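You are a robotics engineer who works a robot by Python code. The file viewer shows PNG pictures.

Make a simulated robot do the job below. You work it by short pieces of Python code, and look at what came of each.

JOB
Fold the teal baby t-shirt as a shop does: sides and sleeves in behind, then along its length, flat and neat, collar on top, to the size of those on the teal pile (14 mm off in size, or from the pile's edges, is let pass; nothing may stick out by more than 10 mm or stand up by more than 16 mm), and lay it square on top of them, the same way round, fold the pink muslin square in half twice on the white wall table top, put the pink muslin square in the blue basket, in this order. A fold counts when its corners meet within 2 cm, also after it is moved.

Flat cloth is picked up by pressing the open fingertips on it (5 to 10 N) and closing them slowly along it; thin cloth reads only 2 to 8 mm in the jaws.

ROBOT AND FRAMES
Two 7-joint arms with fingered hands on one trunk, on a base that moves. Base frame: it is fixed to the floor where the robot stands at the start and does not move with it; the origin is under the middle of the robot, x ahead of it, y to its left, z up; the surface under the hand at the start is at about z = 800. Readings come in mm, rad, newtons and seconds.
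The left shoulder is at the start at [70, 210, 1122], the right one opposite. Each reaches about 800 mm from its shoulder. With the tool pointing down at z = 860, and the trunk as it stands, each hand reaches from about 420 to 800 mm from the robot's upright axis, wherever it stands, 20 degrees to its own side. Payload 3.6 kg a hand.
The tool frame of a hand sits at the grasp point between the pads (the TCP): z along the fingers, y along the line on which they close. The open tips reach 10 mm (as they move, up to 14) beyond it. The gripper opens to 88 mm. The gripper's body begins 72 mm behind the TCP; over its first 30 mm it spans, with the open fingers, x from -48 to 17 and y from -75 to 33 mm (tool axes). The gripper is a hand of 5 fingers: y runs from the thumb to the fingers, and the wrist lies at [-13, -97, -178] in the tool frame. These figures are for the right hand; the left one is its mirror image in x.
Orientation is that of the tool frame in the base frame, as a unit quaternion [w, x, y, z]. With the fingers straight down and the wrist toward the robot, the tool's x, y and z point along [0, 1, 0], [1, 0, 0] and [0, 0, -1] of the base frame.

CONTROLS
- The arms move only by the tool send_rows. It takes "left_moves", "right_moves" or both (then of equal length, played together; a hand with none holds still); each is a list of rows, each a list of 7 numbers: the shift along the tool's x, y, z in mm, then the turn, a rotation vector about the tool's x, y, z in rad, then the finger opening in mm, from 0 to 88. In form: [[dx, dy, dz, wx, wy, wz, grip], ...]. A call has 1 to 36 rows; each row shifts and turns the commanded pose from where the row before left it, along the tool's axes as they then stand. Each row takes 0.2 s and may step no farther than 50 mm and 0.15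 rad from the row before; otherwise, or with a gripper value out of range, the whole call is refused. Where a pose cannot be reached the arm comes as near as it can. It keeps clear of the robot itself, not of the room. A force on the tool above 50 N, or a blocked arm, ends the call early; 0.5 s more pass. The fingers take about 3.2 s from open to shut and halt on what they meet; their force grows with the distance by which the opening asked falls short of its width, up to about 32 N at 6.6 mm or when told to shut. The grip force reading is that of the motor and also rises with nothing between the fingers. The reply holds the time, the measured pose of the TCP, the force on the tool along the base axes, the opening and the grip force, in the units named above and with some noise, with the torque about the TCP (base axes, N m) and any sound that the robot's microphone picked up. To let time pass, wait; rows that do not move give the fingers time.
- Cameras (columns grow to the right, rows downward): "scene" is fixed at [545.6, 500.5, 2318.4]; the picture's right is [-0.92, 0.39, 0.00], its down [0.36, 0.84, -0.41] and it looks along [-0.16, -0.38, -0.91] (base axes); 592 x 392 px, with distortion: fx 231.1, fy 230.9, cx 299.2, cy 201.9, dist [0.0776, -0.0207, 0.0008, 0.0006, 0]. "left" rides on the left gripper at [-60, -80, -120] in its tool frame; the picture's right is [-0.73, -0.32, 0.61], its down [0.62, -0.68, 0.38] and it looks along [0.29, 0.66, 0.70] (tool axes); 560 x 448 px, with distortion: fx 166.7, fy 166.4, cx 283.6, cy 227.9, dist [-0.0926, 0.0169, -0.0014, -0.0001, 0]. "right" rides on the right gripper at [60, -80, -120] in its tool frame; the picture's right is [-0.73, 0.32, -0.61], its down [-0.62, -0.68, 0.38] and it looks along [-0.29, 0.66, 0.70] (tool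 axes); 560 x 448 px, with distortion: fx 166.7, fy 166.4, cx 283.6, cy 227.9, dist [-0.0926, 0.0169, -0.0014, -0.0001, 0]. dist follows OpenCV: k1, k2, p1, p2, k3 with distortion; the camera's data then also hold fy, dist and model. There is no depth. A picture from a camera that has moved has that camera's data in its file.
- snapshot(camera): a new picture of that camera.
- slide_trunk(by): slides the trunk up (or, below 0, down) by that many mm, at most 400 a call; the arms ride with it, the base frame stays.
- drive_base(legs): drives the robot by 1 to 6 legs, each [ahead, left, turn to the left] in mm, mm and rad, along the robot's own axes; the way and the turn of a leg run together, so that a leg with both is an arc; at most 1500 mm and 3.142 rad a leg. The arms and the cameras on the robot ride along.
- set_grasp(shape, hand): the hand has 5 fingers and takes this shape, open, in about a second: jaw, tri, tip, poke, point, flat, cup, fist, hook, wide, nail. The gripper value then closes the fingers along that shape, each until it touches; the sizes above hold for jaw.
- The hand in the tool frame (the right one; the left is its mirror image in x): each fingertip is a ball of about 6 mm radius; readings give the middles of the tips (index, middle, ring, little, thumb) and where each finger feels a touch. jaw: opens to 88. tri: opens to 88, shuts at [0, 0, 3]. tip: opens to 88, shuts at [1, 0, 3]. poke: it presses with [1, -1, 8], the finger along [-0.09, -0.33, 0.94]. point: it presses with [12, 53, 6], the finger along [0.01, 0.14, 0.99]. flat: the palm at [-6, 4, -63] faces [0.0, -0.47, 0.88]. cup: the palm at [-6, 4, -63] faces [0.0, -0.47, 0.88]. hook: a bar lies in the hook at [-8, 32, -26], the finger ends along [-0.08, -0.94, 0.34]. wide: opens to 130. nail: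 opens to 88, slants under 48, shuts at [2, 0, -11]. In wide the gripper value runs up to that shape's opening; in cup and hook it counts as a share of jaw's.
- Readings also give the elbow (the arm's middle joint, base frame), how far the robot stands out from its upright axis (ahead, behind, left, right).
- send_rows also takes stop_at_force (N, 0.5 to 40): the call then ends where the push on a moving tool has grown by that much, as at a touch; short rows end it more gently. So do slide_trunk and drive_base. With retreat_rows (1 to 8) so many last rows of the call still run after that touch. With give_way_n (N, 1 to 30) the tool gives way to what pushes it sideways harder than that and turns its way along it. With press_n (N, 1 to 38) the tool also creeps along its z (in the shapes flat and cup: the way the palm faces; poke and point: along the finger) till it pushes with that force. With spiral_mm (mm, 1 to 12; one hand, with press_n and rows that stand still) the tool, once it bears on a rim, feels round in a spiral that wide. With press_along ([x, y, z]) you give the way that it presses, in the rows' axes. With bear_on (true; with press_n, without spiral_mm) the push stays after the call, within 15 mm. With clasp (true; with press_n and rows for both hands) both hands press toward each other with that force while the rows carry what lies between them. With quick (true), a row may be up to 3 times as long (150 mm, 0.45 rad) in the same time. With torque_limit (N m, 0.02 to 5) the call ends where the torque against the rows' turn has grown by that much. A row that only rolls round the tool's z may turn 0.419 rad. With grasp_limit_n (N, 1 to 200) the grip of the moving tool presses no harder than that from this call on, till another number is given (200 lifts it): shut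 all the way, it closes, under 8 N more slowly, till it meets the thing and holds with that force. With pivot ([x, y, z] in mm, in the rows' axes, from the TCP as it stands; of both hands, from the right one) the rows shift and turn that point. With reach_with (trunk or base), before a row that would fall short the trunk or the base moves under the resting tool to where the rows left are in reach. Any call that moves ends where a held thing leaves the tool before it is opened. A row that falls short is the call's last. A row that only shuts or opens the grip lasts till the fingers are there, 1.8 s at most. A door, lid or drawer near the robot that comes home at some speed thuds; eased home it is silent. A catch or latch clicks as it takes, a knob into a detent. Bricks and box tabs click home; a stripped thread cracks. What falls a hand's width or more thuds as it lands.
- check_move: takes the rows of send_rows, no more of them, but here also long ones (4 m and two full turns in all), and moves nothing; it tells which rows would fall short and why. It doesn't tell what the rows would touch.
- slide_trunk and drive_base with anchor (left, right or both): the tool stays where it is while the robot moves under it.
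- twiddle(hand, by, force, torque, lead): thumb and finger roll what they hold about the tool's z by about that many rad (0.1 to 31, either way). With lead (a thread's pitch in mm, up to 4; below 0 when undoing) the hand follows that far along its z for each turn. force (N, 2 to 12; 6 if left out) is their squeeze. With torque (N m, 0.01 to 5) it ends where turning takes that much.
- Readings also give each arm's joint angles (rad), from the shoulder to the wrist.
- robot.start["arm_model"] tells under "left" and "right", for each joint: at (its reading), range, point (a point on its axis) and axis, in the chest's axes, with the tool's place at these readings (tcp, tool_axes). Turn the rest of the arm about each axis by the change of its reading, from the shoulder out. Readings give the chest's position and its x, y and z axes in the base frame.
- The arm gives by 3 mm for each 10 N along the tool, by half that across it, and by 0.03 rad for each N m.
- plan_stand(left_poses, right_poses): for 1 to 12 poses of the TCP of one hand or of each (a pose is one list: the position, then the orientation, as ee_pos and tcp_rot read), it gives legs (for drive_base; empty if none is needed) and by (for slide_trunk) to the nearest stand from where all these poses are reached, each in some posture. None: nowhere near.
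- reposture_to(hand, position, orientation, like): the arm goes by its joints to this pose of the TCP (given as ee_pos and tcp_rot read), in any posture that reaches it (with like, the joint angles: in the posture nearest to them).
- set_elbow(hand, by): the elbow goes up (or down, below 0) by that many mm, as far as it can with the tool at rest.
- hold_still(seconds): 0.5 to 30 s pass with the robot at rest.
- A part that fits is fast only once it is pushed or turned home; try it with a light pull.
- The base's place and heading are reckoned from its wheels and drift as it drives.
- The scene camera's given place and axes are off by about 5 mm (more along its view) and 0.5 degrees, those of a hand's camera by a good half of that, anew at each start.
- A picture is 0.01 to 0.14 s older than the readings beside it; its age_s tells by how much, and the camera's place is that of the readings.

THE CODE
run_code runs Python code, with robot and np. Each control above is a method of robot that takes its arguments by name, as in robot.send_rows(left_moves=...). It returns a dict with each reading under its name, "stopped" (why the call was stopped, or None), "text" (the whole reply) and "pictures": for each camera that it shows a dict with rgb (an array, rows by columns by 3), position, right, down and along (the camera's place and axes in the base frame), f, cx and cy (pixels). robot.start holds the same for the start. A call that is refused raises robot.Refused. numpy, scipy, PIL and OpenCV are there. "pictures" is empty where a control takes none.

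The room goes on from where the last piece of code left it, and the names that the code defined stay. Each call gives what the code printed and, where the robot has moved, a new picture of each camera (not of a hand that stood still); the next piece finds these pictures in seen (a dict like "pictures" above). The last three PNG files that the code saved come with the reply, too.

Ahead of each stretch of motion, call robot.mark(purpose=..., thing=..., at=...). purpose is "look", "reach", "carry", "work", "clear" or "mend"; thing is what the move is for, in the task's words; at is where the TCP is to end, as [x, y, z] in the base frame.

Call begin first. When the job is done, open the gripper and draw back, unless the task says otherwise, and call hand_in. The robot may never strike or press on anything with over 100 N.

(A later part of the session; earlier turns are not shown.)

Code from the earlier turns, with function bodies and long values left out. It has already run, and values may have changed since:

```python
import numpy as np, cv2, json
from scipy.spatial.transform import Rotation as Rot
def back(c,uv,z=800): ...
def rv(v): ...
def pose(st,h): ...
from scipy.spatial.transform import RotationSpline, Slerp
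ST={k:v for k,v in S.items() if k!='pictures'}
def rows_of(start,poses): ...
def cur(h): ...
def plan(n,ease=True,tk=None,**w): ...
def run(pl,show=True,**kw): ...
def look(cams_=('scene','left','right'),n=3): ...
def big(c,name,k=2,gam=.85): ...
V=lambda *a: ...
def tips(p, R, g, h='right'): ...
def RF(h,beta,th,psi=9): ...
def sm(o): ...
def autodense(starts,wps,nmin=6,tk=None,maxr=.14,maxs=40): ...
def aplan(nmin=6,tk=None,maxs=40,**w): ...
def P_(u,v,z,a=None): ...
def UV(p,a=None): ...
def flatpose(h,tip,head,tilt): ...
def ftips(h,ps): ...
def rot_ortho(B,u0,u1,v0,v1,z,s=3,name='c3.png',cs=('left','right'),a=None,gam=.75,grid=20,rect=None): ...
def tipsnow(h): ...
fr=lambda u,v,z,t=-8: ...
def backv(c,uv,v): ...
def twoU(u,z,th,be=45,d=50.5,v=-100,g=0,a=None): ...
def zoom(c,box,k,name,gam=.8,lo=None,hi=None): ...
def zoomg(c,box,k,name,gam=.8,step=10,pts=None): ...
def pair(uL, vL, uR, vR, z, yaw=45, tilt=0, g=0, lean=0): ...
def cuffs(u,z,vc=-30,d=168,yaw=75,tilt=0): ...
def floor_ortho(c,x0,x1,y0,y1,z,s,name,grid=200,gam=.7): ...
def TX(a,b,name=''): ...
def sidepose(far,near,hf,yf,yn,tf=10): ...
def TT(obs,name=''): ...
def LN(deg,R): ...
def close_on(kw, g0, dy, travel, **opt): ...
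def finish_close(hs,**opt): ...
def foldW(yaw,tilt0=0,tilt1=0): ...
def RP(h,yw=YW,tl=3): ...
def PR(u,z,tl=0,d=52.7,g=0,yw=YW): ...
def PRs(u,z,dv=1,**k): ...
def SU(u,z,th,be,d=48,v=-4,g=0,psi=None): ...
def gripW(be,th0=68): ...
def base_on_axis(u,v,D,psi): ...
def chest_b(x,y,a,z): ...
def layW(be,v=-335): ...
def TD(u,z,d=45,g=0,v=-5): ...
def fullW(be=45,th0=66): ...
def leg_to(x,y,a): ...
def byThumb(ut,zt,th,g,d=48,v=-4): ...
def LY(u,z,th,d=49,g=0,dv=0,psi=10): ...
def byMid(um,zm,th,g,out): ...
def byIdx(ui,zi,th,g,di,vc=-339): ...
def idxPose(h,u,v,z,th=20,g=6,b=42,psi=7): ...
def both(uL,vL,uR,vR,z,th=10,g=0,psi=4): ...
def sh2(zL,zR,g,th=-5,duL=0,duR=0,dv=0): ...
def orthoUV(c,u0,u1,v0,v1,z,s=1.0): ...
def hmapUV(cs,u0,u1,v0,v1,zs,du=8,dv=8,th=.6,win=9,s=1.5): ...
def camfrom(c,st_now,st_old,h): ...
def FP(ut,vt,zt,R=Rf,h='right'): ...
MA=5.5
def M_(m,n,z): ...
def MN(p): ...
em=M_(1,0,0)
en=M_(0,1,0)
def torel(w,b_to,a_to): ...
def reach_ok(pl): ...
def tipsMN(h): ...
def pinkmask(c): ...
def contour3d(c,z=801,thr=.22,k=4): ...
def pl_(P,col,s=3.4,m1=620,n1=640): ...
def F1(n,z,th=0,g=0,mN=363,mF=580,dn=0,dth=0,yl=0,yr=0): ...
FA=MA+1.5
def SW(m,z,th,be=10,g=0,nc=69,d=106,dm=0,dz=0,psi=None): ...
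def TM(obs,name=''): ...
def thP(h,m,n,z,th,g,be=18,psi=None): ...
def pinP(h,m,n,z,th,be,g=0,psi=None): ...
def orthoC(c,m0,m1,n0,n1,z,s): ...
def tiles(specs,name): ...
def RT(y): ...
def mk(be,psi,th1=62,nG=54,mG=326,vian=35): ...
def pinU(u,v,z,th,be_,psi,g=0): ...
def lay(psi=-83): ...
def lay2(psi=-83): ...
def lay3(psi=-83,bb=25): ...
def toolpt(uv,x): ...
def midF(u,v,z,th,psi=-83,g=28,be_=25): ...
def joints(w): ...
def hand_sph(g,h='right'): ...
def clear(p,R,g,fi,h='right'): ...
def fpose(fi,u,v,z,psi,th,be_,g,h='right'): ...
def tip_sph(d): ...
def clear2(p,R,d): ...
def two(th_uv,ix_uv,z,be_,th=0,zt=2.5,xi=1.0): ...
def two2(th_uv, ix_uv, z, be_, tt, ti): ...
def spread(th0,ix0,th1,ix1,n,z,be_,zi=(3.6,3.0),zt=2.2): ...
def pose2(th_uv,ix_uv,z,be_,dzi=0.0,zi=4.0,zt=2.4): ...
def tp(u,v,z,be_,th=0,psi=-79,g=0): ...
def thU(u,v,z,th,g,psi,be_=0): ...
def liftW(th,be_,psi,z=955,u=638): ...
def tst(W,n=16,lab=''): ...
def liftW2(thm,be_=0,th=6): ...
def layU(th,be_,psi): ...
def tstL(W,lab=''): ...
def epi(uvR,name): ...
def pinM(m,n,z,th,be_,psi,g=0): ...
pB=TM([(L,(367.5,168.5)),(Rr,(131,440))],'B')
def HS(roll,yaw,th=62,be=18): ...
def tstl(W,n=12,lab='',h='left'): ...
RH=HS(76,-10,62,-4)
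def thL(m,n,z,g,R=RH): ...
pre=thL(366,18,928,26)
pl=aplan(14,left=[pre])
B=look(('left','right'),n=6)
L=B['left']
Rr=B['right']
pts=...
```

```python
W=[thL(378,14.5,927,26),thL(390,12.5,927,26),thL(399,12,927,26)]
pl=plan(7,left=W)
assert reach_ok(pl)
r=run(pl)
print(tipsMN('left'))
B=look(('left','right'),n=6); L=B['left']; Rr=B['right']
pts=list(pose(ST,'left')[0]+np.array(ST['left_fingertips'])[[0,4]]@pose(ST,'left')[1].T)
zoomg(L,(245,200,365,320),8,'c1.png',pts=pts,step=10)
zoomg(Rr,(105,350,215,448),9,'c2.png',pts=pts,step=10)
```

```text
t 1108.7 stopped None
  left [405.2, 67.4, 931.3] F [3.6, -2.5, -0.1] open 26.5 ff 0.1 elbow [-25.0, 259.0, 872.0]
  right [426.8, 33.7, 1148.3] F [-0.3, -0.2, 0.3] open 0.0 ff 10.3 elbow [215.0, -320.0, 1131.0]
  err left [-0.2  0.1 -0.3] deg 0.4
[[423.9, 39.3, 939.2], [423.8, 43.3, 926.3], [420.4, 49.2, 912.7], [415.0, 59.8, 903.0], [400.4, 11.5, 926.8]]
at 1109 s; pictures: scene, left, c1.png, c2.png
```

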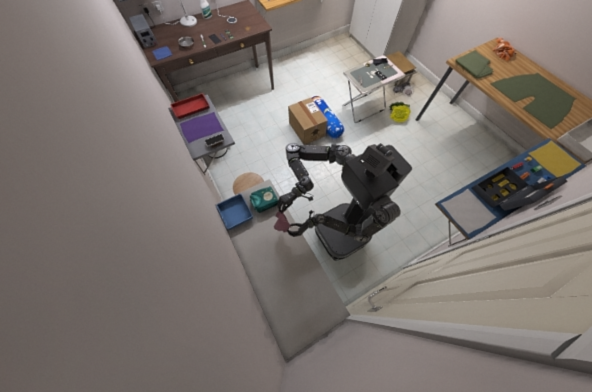

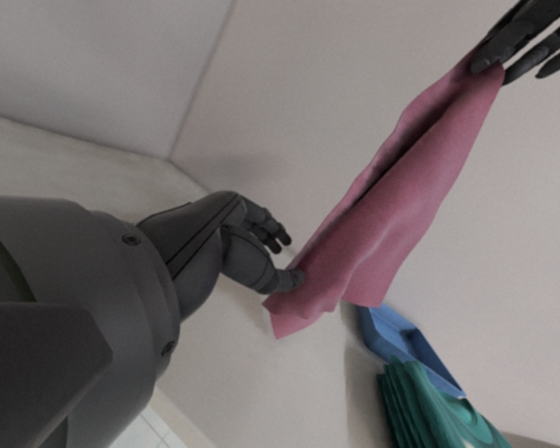

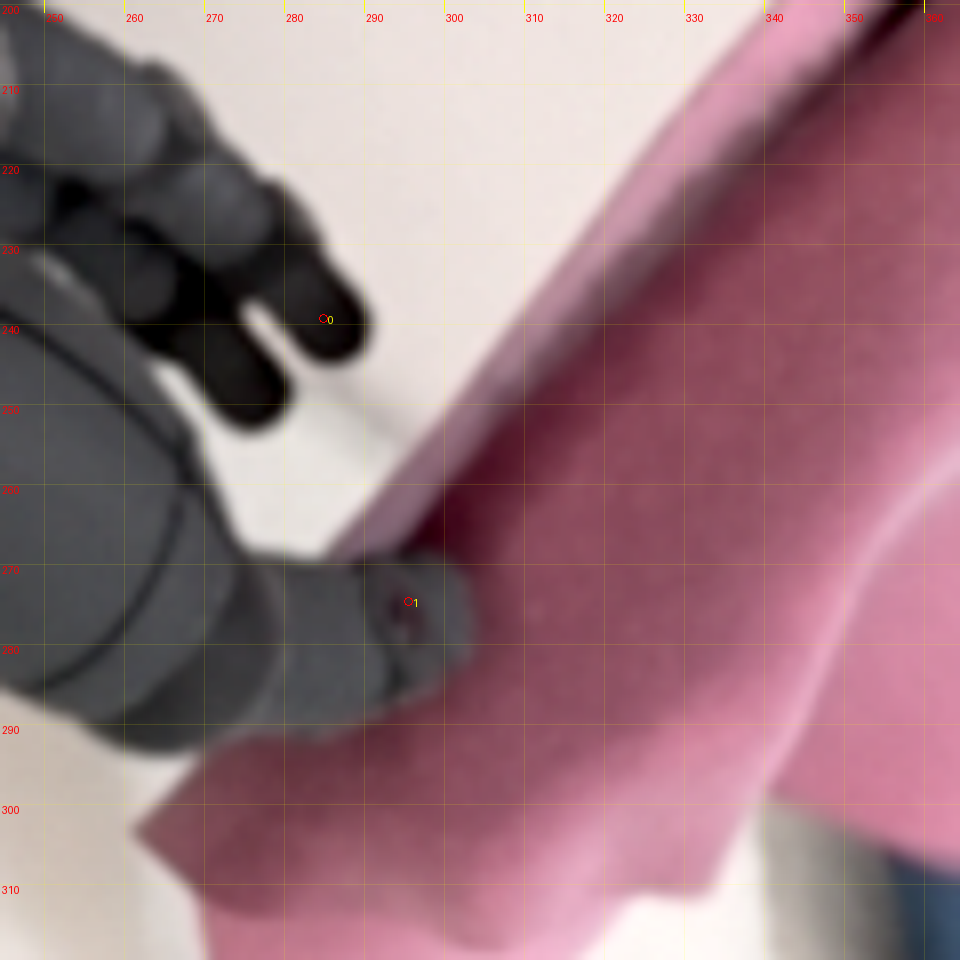

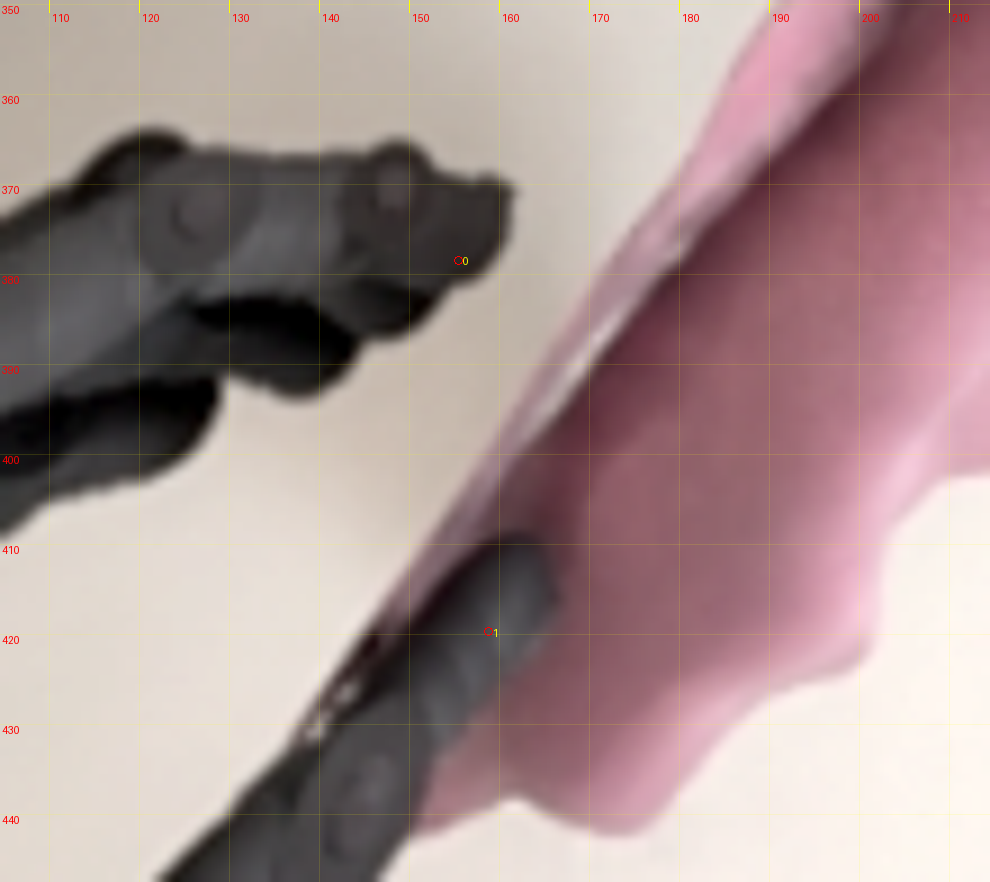

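```python
for uv in [(137.5,432),(131.5,438.5),(146,420)]:
    print(uv,MN(back(Rr,np.array(uv,float),915)).round(1))
pts=[M_(388,23,915),M_(395,23,915),M_(402,23,915),M_(397,22,935),M_(404,22,935)]
zoomg(Rr,(120,395,180,448),16,'c2.png',pts=pts,step=5,gam=.5)
zoomg(L,(265,235,325,295),16,'c1.png',pts=pts,step=5,gam=.5)
```

```text
(137.5, 432) [[393.5  24.1 915. ]]
(131.5, 438.5) [[389.2  25.6 915. ]]
(146, 420) [[402.   23.2 915. ]]
at 1109 s; pictures: c2.png, c1.png
```

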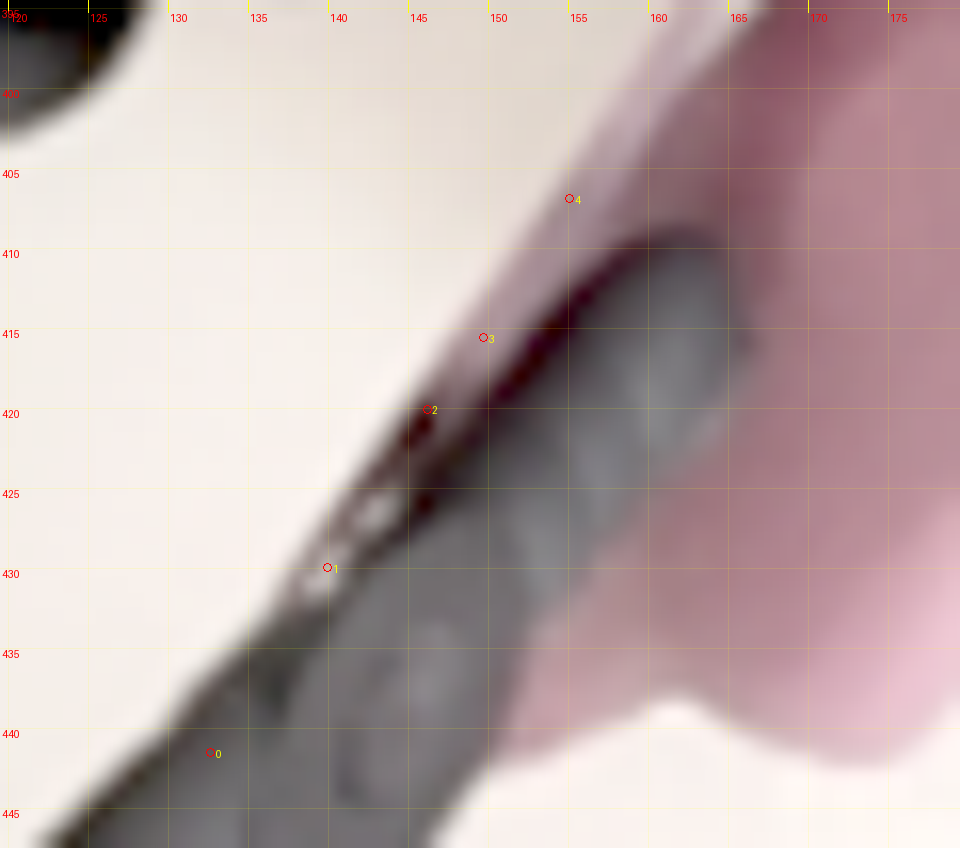

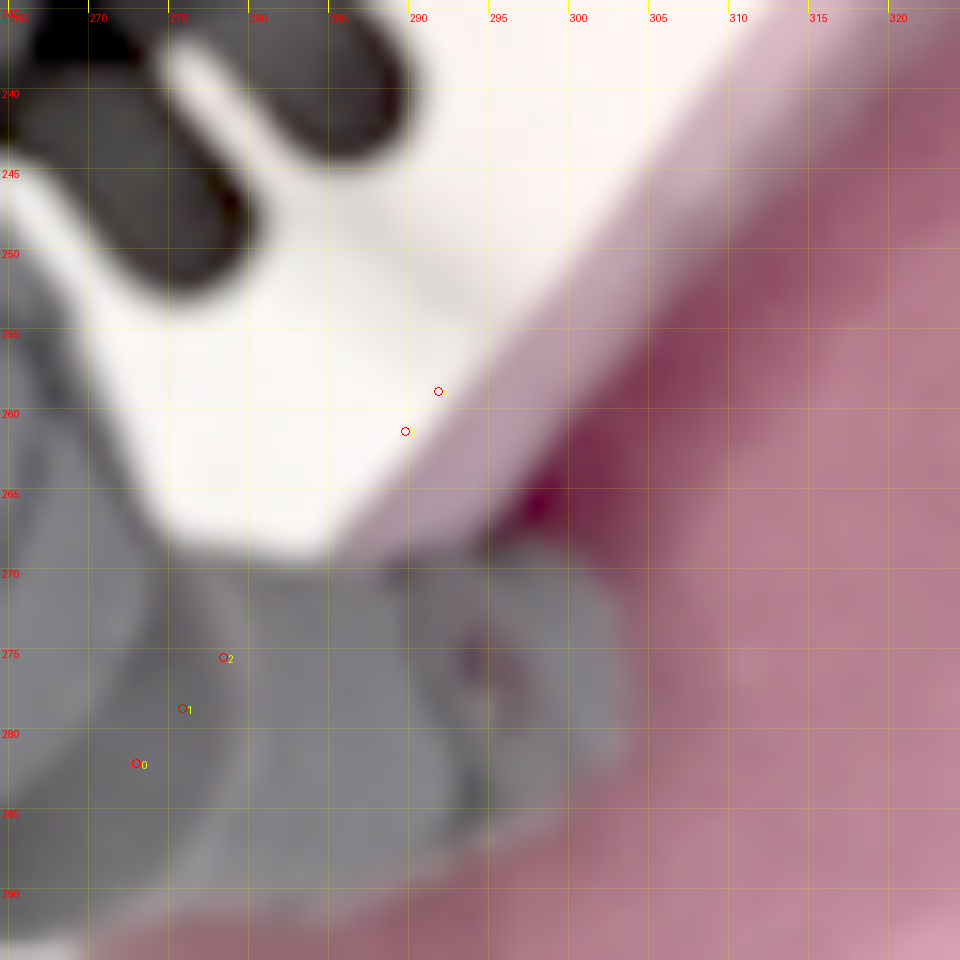

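```python
q=[thL(399.5,12.5,927,22),thL(400,13,927,17),thL(400,13,927,12)]
q[2]=(thL(403,16.5,927,0)[0],RH,12)
q[1]=(0.5*(q[0][0]+q[2][0]),RH,17)
pl={'left':q+[(q[-1][0],RH,0)]*5}
print([MN(tips(*a,'left'))[[0,4]].round().tolist() for a in pl['left']])
assert reach_ok(pl)
r=run(pl,grasp_limit_n=10); finish_close(['left'])
print(tipsMN('left'),ST['left_fingertips'],ST.get('left_touch'))
B=look(('left','right'),n=6); L=B['left']; Rr=B['right']
zoomg(L,(245,200,365,320),8,'c1.png',step=10)
zoomg(Rr,(105,350,215,448),9,'c2.png',step=10)
```

```text
[[[422.0, 37.0, 938.0], [400.0, 12.0, 927.0]], [[419.0, 33.0, 937.0], [399.0, 12.0, 926.0]], [[416.0, 29.0, 935.0], [399.0, 12.0, 926.0]], [[413.0, 24.0, 934.0], [403.0, 17.0, 927.0]], [[413.0, 24.0, 934.0], [403.0, 17.0, 927.0]], [[413.0, 24.0, 934.0], [403.0, 17.0, 927.0]], [[413.0, 24.0, 934.0], [403.0, 17.0, 927.0]], [[413.0, 24.0, 934.0], [403.0, 17.0, 927.0]]]
t 1112.5 stopped None
  left [402.1, 61.8, 929.1] F [4.3, -3.0, 0.2] open 0.0 ff 9.9 elbow [-27.0, 256.0, 872.0]
  right [426.8, 33.7, 1148.1] F [-0.5, -0.1, 0.0] open 0.0 ff 10.5 elbow [215.0, -320.0, 1131.0]
  err left [0.1 0.2 0.3] deg 0.1
[[411.5, 20.3, 937.4], [410.4, 23.7, 918.8], [404.9, 28.1, 906.2], [398.2, 38.9, 896.2], [407.3, 18.4, 928.7]] [[-8.8, 3.0, 4.3], [10.0, 1.0, 4.8], [23.4, -1.8, 0.2], [36.2, 0.2, -9.6], [-0.9, -2.9, 3.7]] [None, None, [24.1, 0.1, 5.6], None, None]
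at 1114 s; pictures: scene, left, c1.png, c2.png
```

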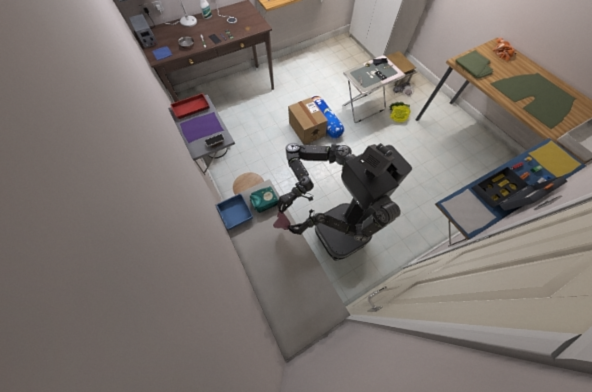

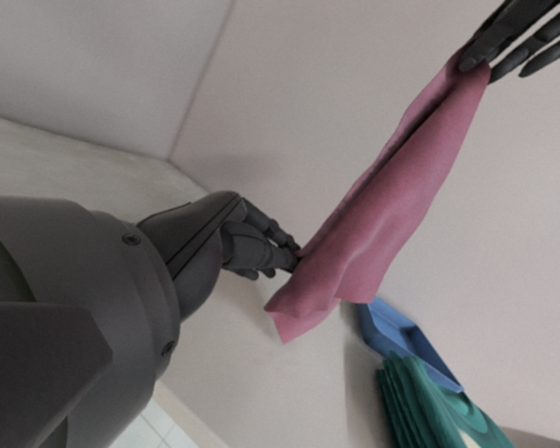

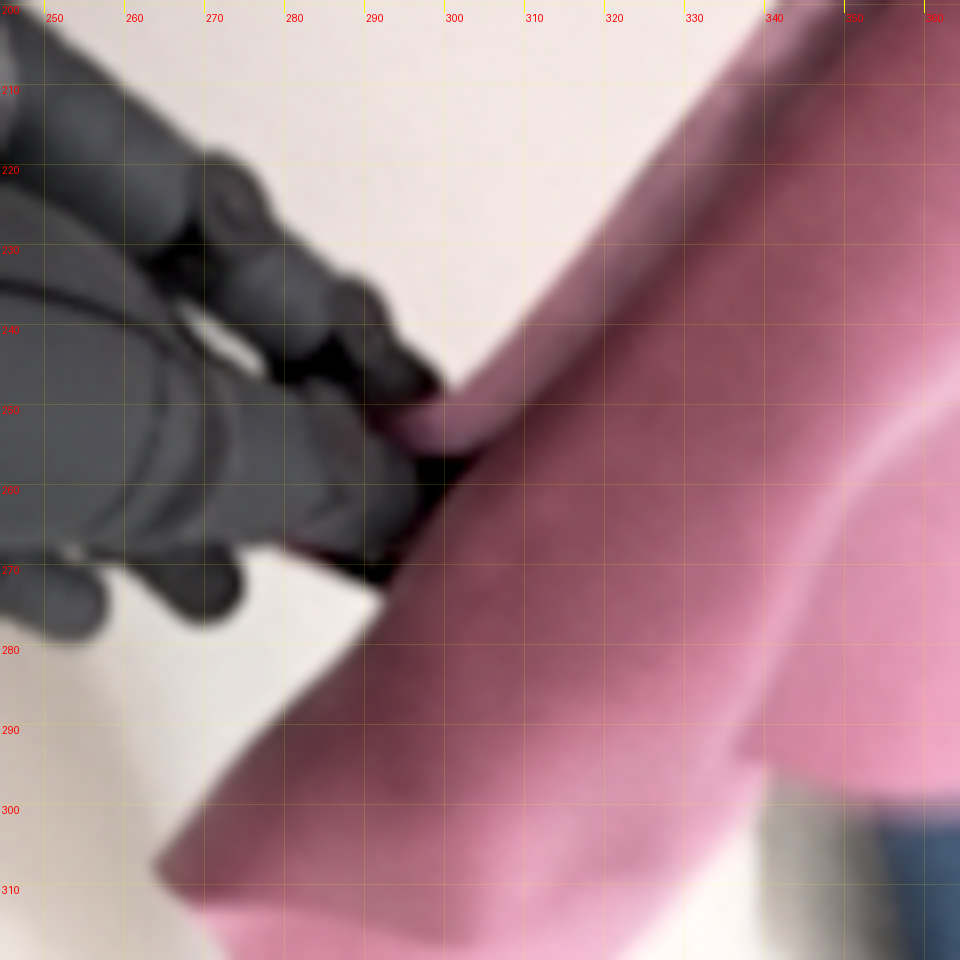

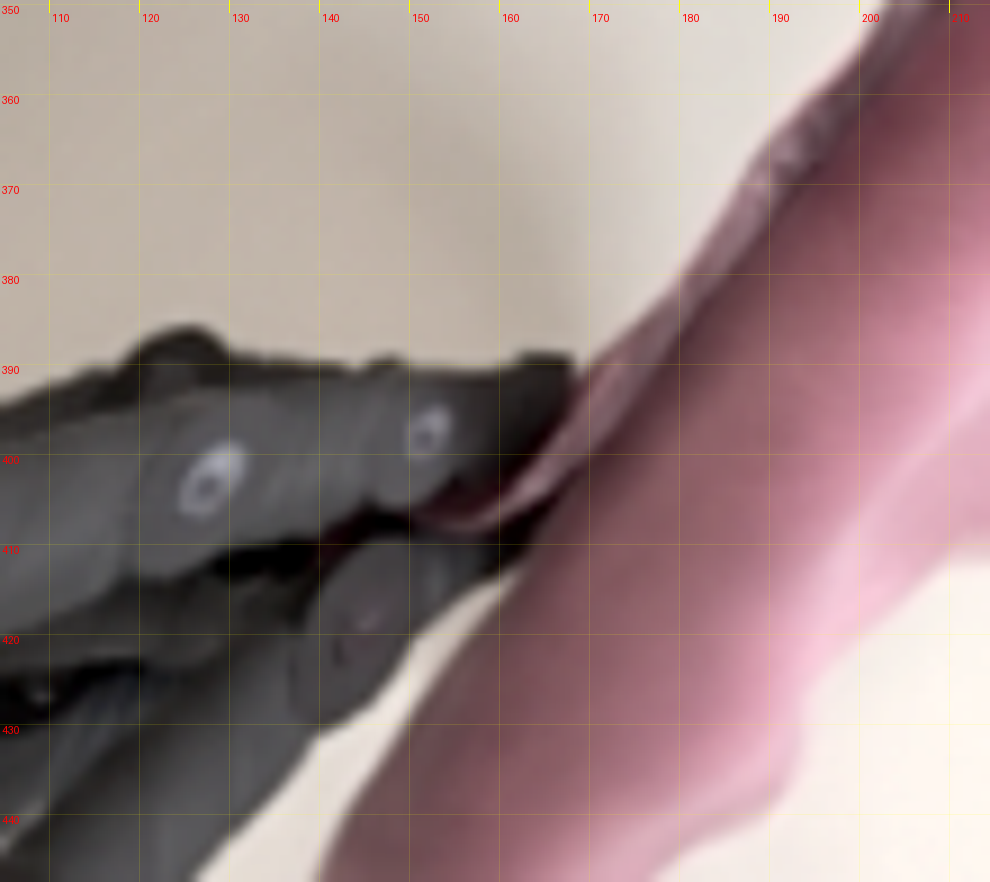

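```python
def pinR(m,n,z,R,g=0): return (M_(m,n,z)-R@V(0,0,3.5),R,g)
RL=RF('left',18,30,FA)
sl=Slerp([0,1],Rot.from_matrix([cur('left')[1],RL]))
Wl=[pinR(418,85,970,sl(.3).as_matrix()),pinR(442,155,1045,sl(.75).as_matrix()),pinR(485,170,1075,RL)]
Wr=[pinM(432,-10,1145,39,14,7),pinM(447,-22,1140,35,16,7),pinM(485,-34,1075,30,18,7)]
pl=aplan(22,tk=[0,.33,.7,1],left=Wl,right=Wr)
print(len(pl['left']),[int(np.linalg.norm(a[0]+a[1]@V(0,0,3.5)-b[0]-b[1]@V(0,0,3.5))) for a,b in zip(pl['left'],pl['right'])])
print([int(np.linalg.norm(a[0]+a[1]@V(-60,-80,-120)-b[0]-b[1]@V(60,-80,-120))) for a,b in zip(pl['left'],pl['right'])])
assert reach_ok(pl)
robot.mark(purpose='mend',thing='pink muslin square, spread it',at=Wr[-1][0].round().tolist())
r=run(pl)
print(tipsMN('left'),tipsMN('right'))
B=look(n=6); L=B['left']; Rr=B['right']
big(L,'c1.png'); big(Rr,'c2.png'); zoomg(B['scene'],(220,180,340,280),8,'c3.png')
```

```text
22 [219, 218, 216, 214, 212, 209, 205, 202, 199, 195, 194, 196, 199, 201, 201, 201, 201, 202, 202, 203, 203, 204]
[205, 204, 202, 198, 194, 189, 183, 176, 170, 165, 161, 160, 162, 164, 164, 164, 164, 164, 165, 165, 165, 166]
t 1118.7 stopped None
  left [464.4, 217.1, 1077.7] F [1.5, -0.7, 0.4] open 0.0 ff 10.0 elbow [107.0, 460.0, 1054.0]
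  right [485.2, 12.5, 1078.2] F [0.1, 0.7, 1.0] open 0.0 ff 9.3 elbow [201.0, -332.0, 1108.0]
  err left [-0.3  0.5 -0.2] deg 0.1
  err right [0.7 1.1 0.3] deg 0.3
[[486.6, 162.0, 1078.0], [487.5, 179.7, 1071.6], [484.6, 193.8, 1070.3], [483.3, 209.0, 1076.0], [483.2, 171.2, 1074.1]] [[487.9, -29.1, 1076.9], [490.8, -41.5, 1073.9], [486.8, -56.4, 1071.5], [486.3, -71.0, 1078.2], [481.6, -34.6, 1073.6]]
at 1120 s; pictures: scene, right, left, c1.png, c2.png, c3.png
```

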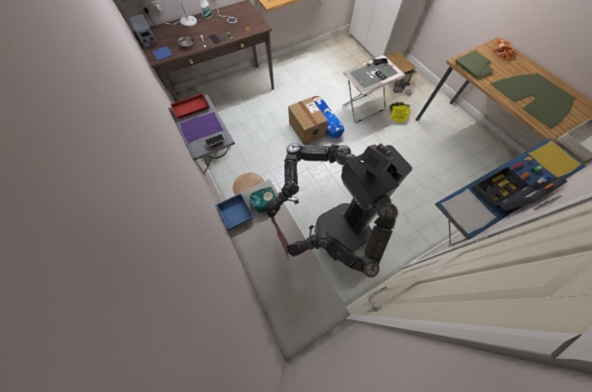

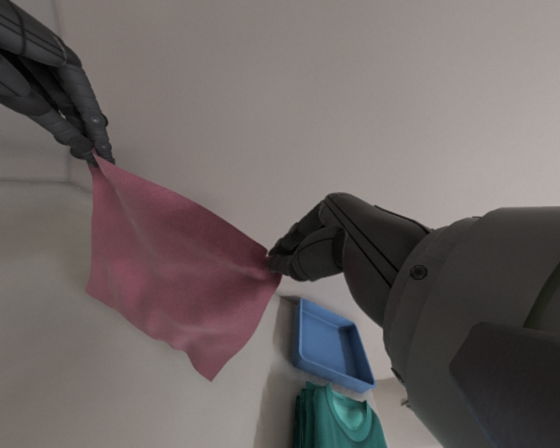

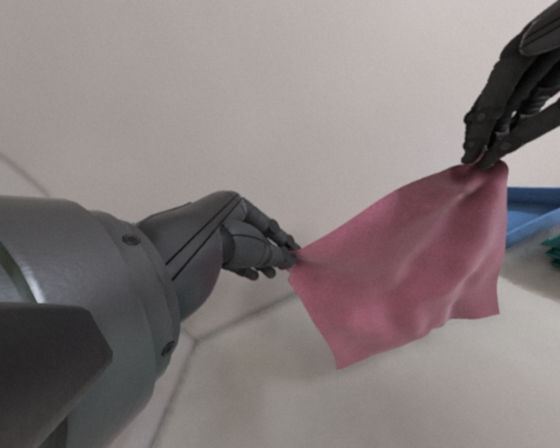

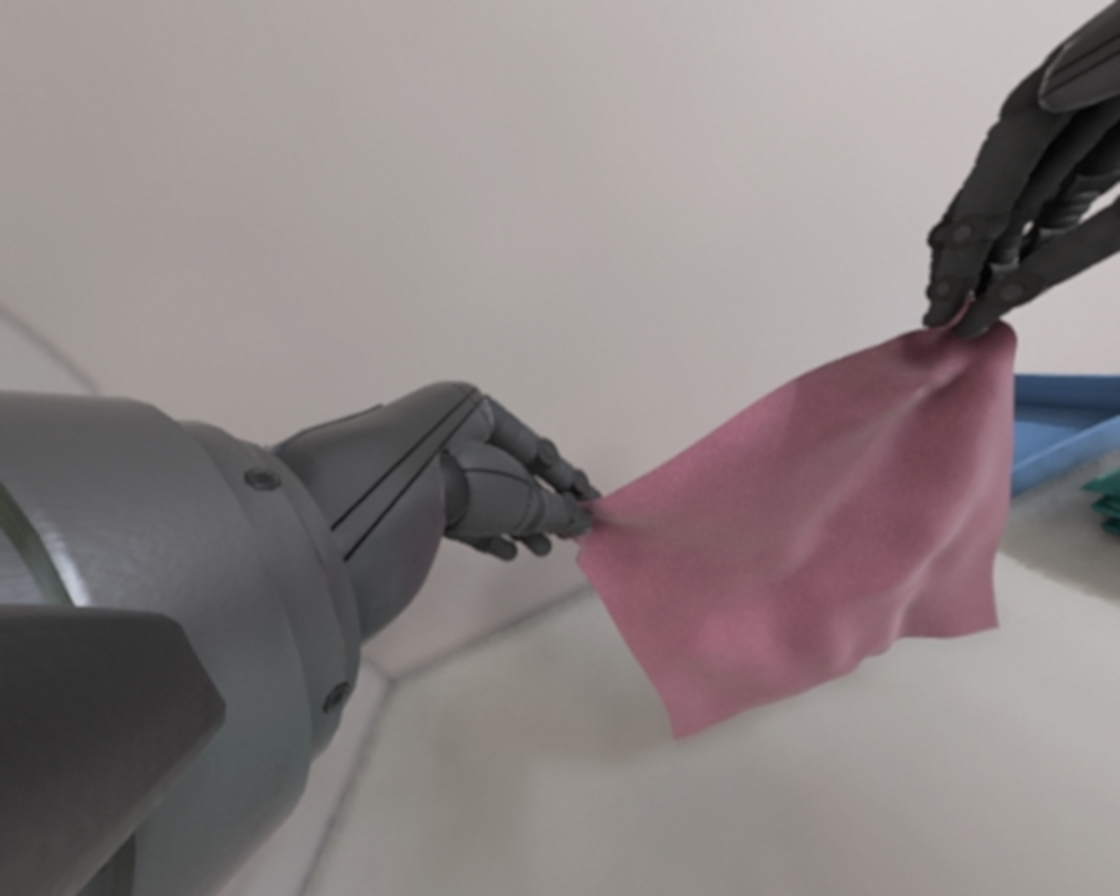

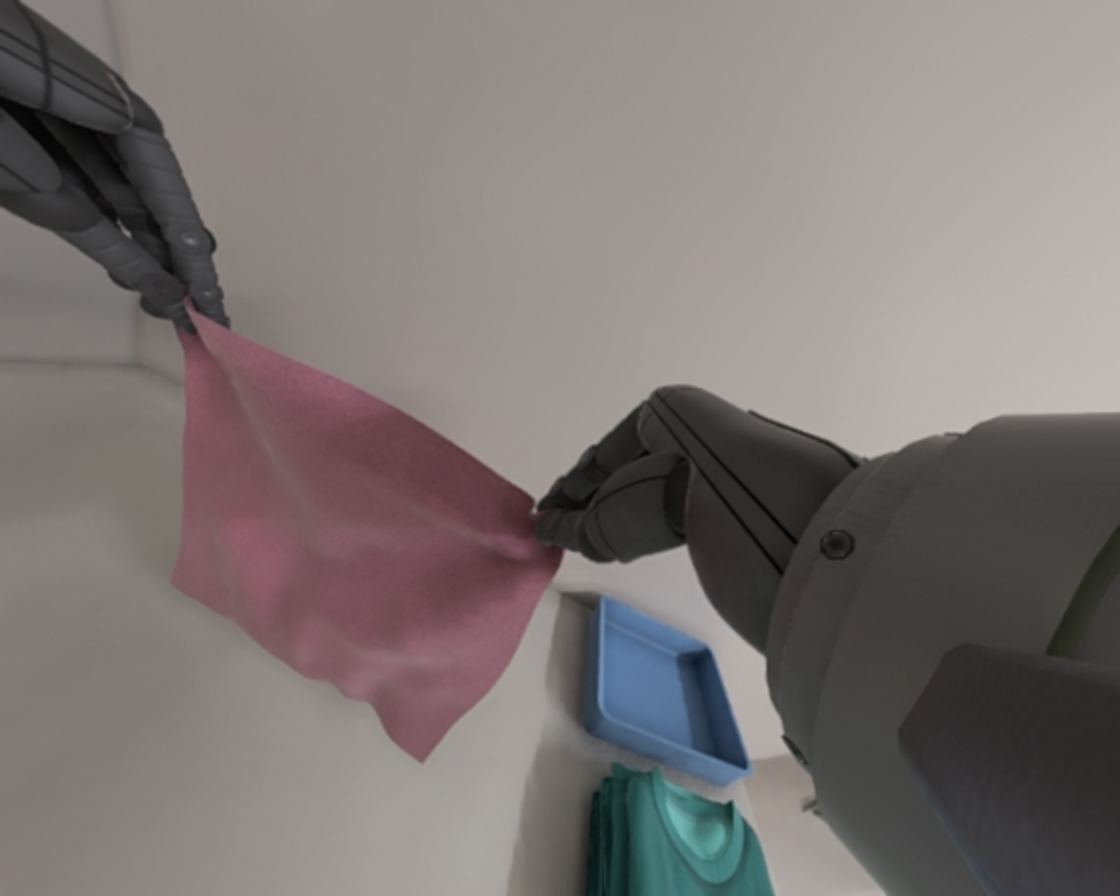

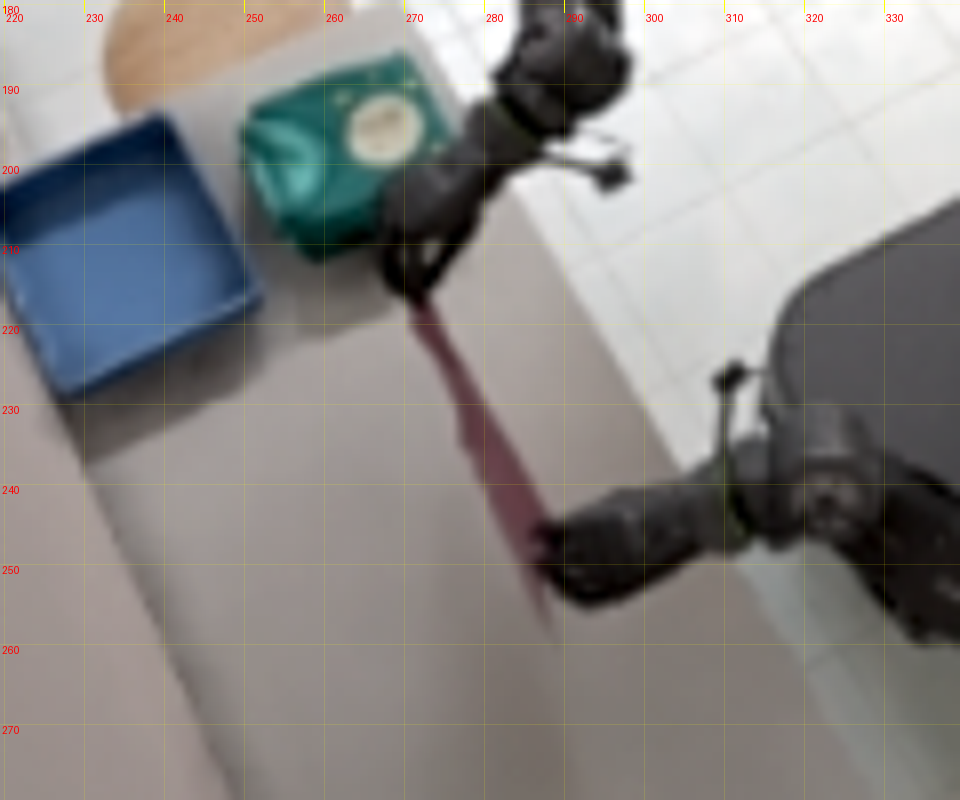

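```python
C=TM([(L,(337,369)),(Rr,(85.5,291))],'C'); D=TM([(L,(499,313.5)),(Rr,(211,381))],'D'); print(np.linalg.norm(C-D))
zoomg(L,(440,120,540,210),10,'c1.png',gam=.6); zoomg(Rr,(60,120,140,200),10,'c2.png',gam=.6); zoomg(Rr,(235,225,315,305),10,'c3.png',gam=.6)
```

```text
C [498.9 197.6 848.6] [[-0.3, -0.7], [-0.7, 0.6]]
D [474.7 -42.1 850.6] [[-0.9, -0.7], [-0.4, 0.8]]
240.90568359720044
at 1120 s; pictures: c1.png, c2.png, c3.png
```

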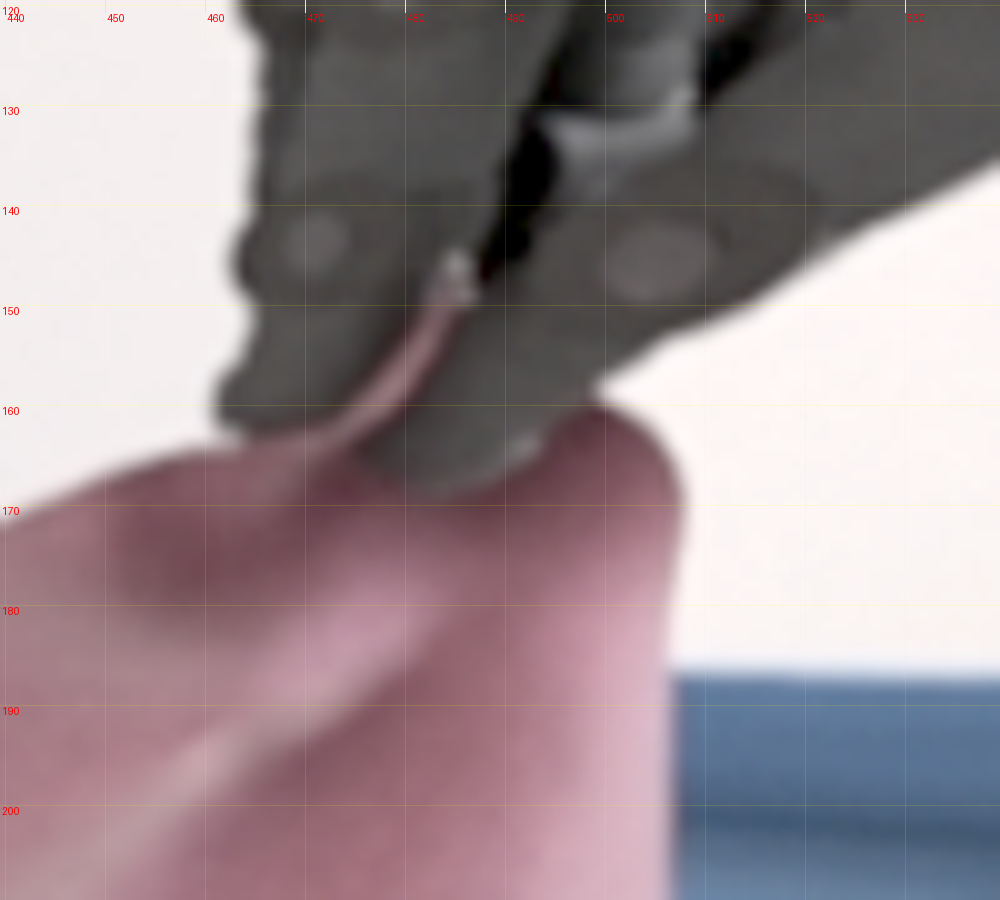

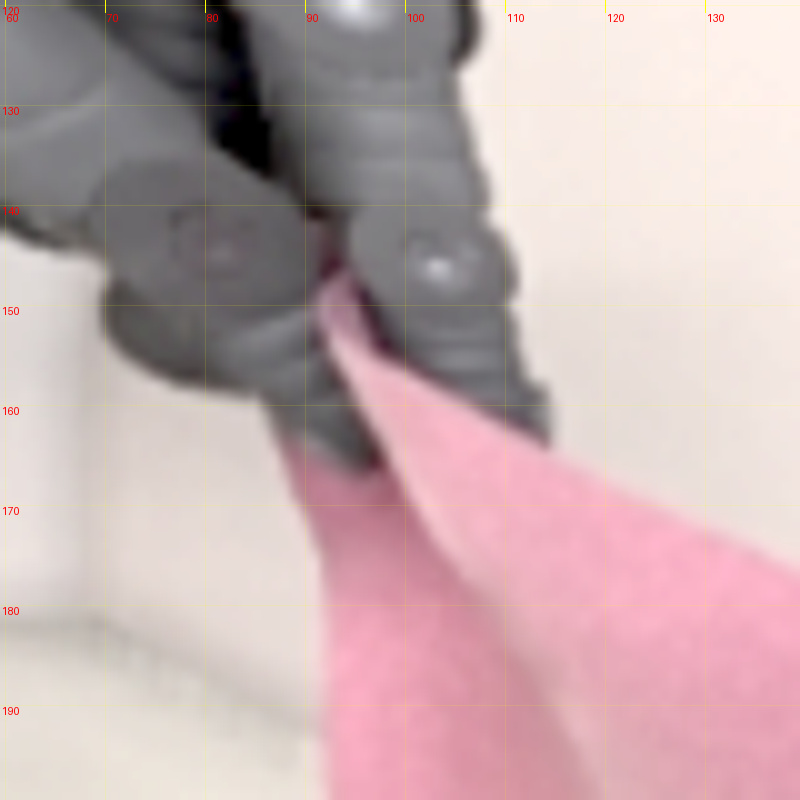

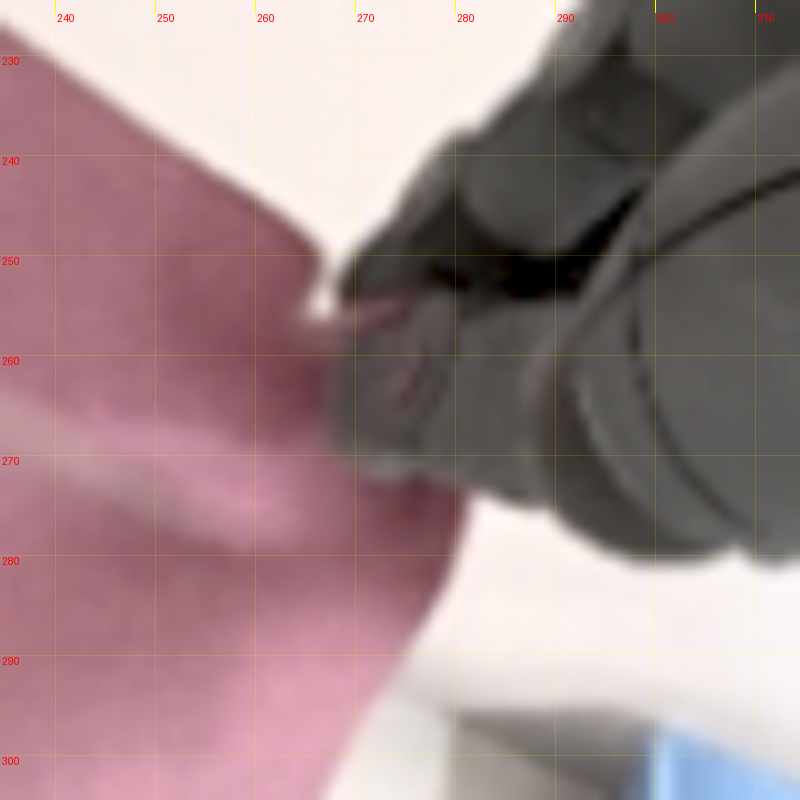

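```python
path=[(555,1068,32),(590,1044,32),(572,1017,34),(510,965,36),(440,905,38),(385,862,40),(342,832,44)]
W={'left':[],'right':[]}
for i,(m,z,th) in enumerate(path):
    W['left'].append(pinP('left',m-2,169,z,th,18)); W['right'].append(pinP('right',m+2,-44,z,th,18))
pl=aplan(32,tk=np.cumsum([0,70,60,45,80,90,70,52]),**W); print(len(pl['left']))
print([MN(a[0])[[0,2]].round().tolist() for a in pl['right']])
assert reach_ok(pl)
robot.mark(purpose='mend',thing='pink muslin square, lay it flat on the table',at=W['right'][-1][0].round().tolist())
r=run(pl)
print(tipsMN('left'),tipsMN('right'))
B=look(n=6); L=B['left']; Rr=B['right']
rot_ortho(B,320,620,-90,230,801,s=1.8,name='c3.png',cs=('left','right','scene'),a=MA)
big(L,'c1.png'); big(Rr,'c2.png')
```

```text
32
[[489.0, 1078.0], [494.0, 1078.0], [500.0, 1078.0], [507.0, 1078.0], [515.0, 1077.0], [525.0, 1076.0], [536.0, 1074.0], [548.0, 1072.0], [560.0, 1069.0], [574.0, 1064.0], [587.0, 1055.0], [590.0, 1044.0], [581.0, 1030.0], [568.0, 1015.0], [550.0, 999.0], [528.0, 982.0], [507.0, 965.0], [488.0, 948.0], [469.0, 932.0], [451.0, 917.0], [434.0, 903.0], [418.0, 890.0], [405.0, 879.0], [392.0, 870.0], [381.0, 862.0], [372.0, 855.0], [364.0, 850.0], [358.0, 845.0], [353.0, 842.0], [348.0, 839.0], [345.0, 836.0], [342.0, 834.0]]
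t 1126.7 stopped None
  left [320.0, 201.9, 834.5] F [2.7, -2.1, 1.3] open 0.0 ff 10.1 elbow [-107.0, 419.0, 910.0]
  right [343.8, -12.8, 834.8] F [-0.3, 0.5, 1.6] open 0.0 ff 10.1 elbow [49.0, -359.0, 959.0]
  err left [0.2 0.3 0.1] deg 0.3
  err right [-0.7 -0.6  0.4] deg 0.3
[[341.3, 160.7, 835.6], [343.7, 178.5, 829.7], [341.0, 192.6, 827.9], [338.3, 207.7, 833.2], [338.8, 169.9, 831.1]] [[344.9, -40.7, 834.5], [347.3, -54.1, 832.0], [345.0, -68.0, 828.8], [343.0, -82.6, 835.1], [339.0, -46.1, 828.6]]
at 1127 s; pictures: scene, right, left, c3.png, c1.png, c2.png
```

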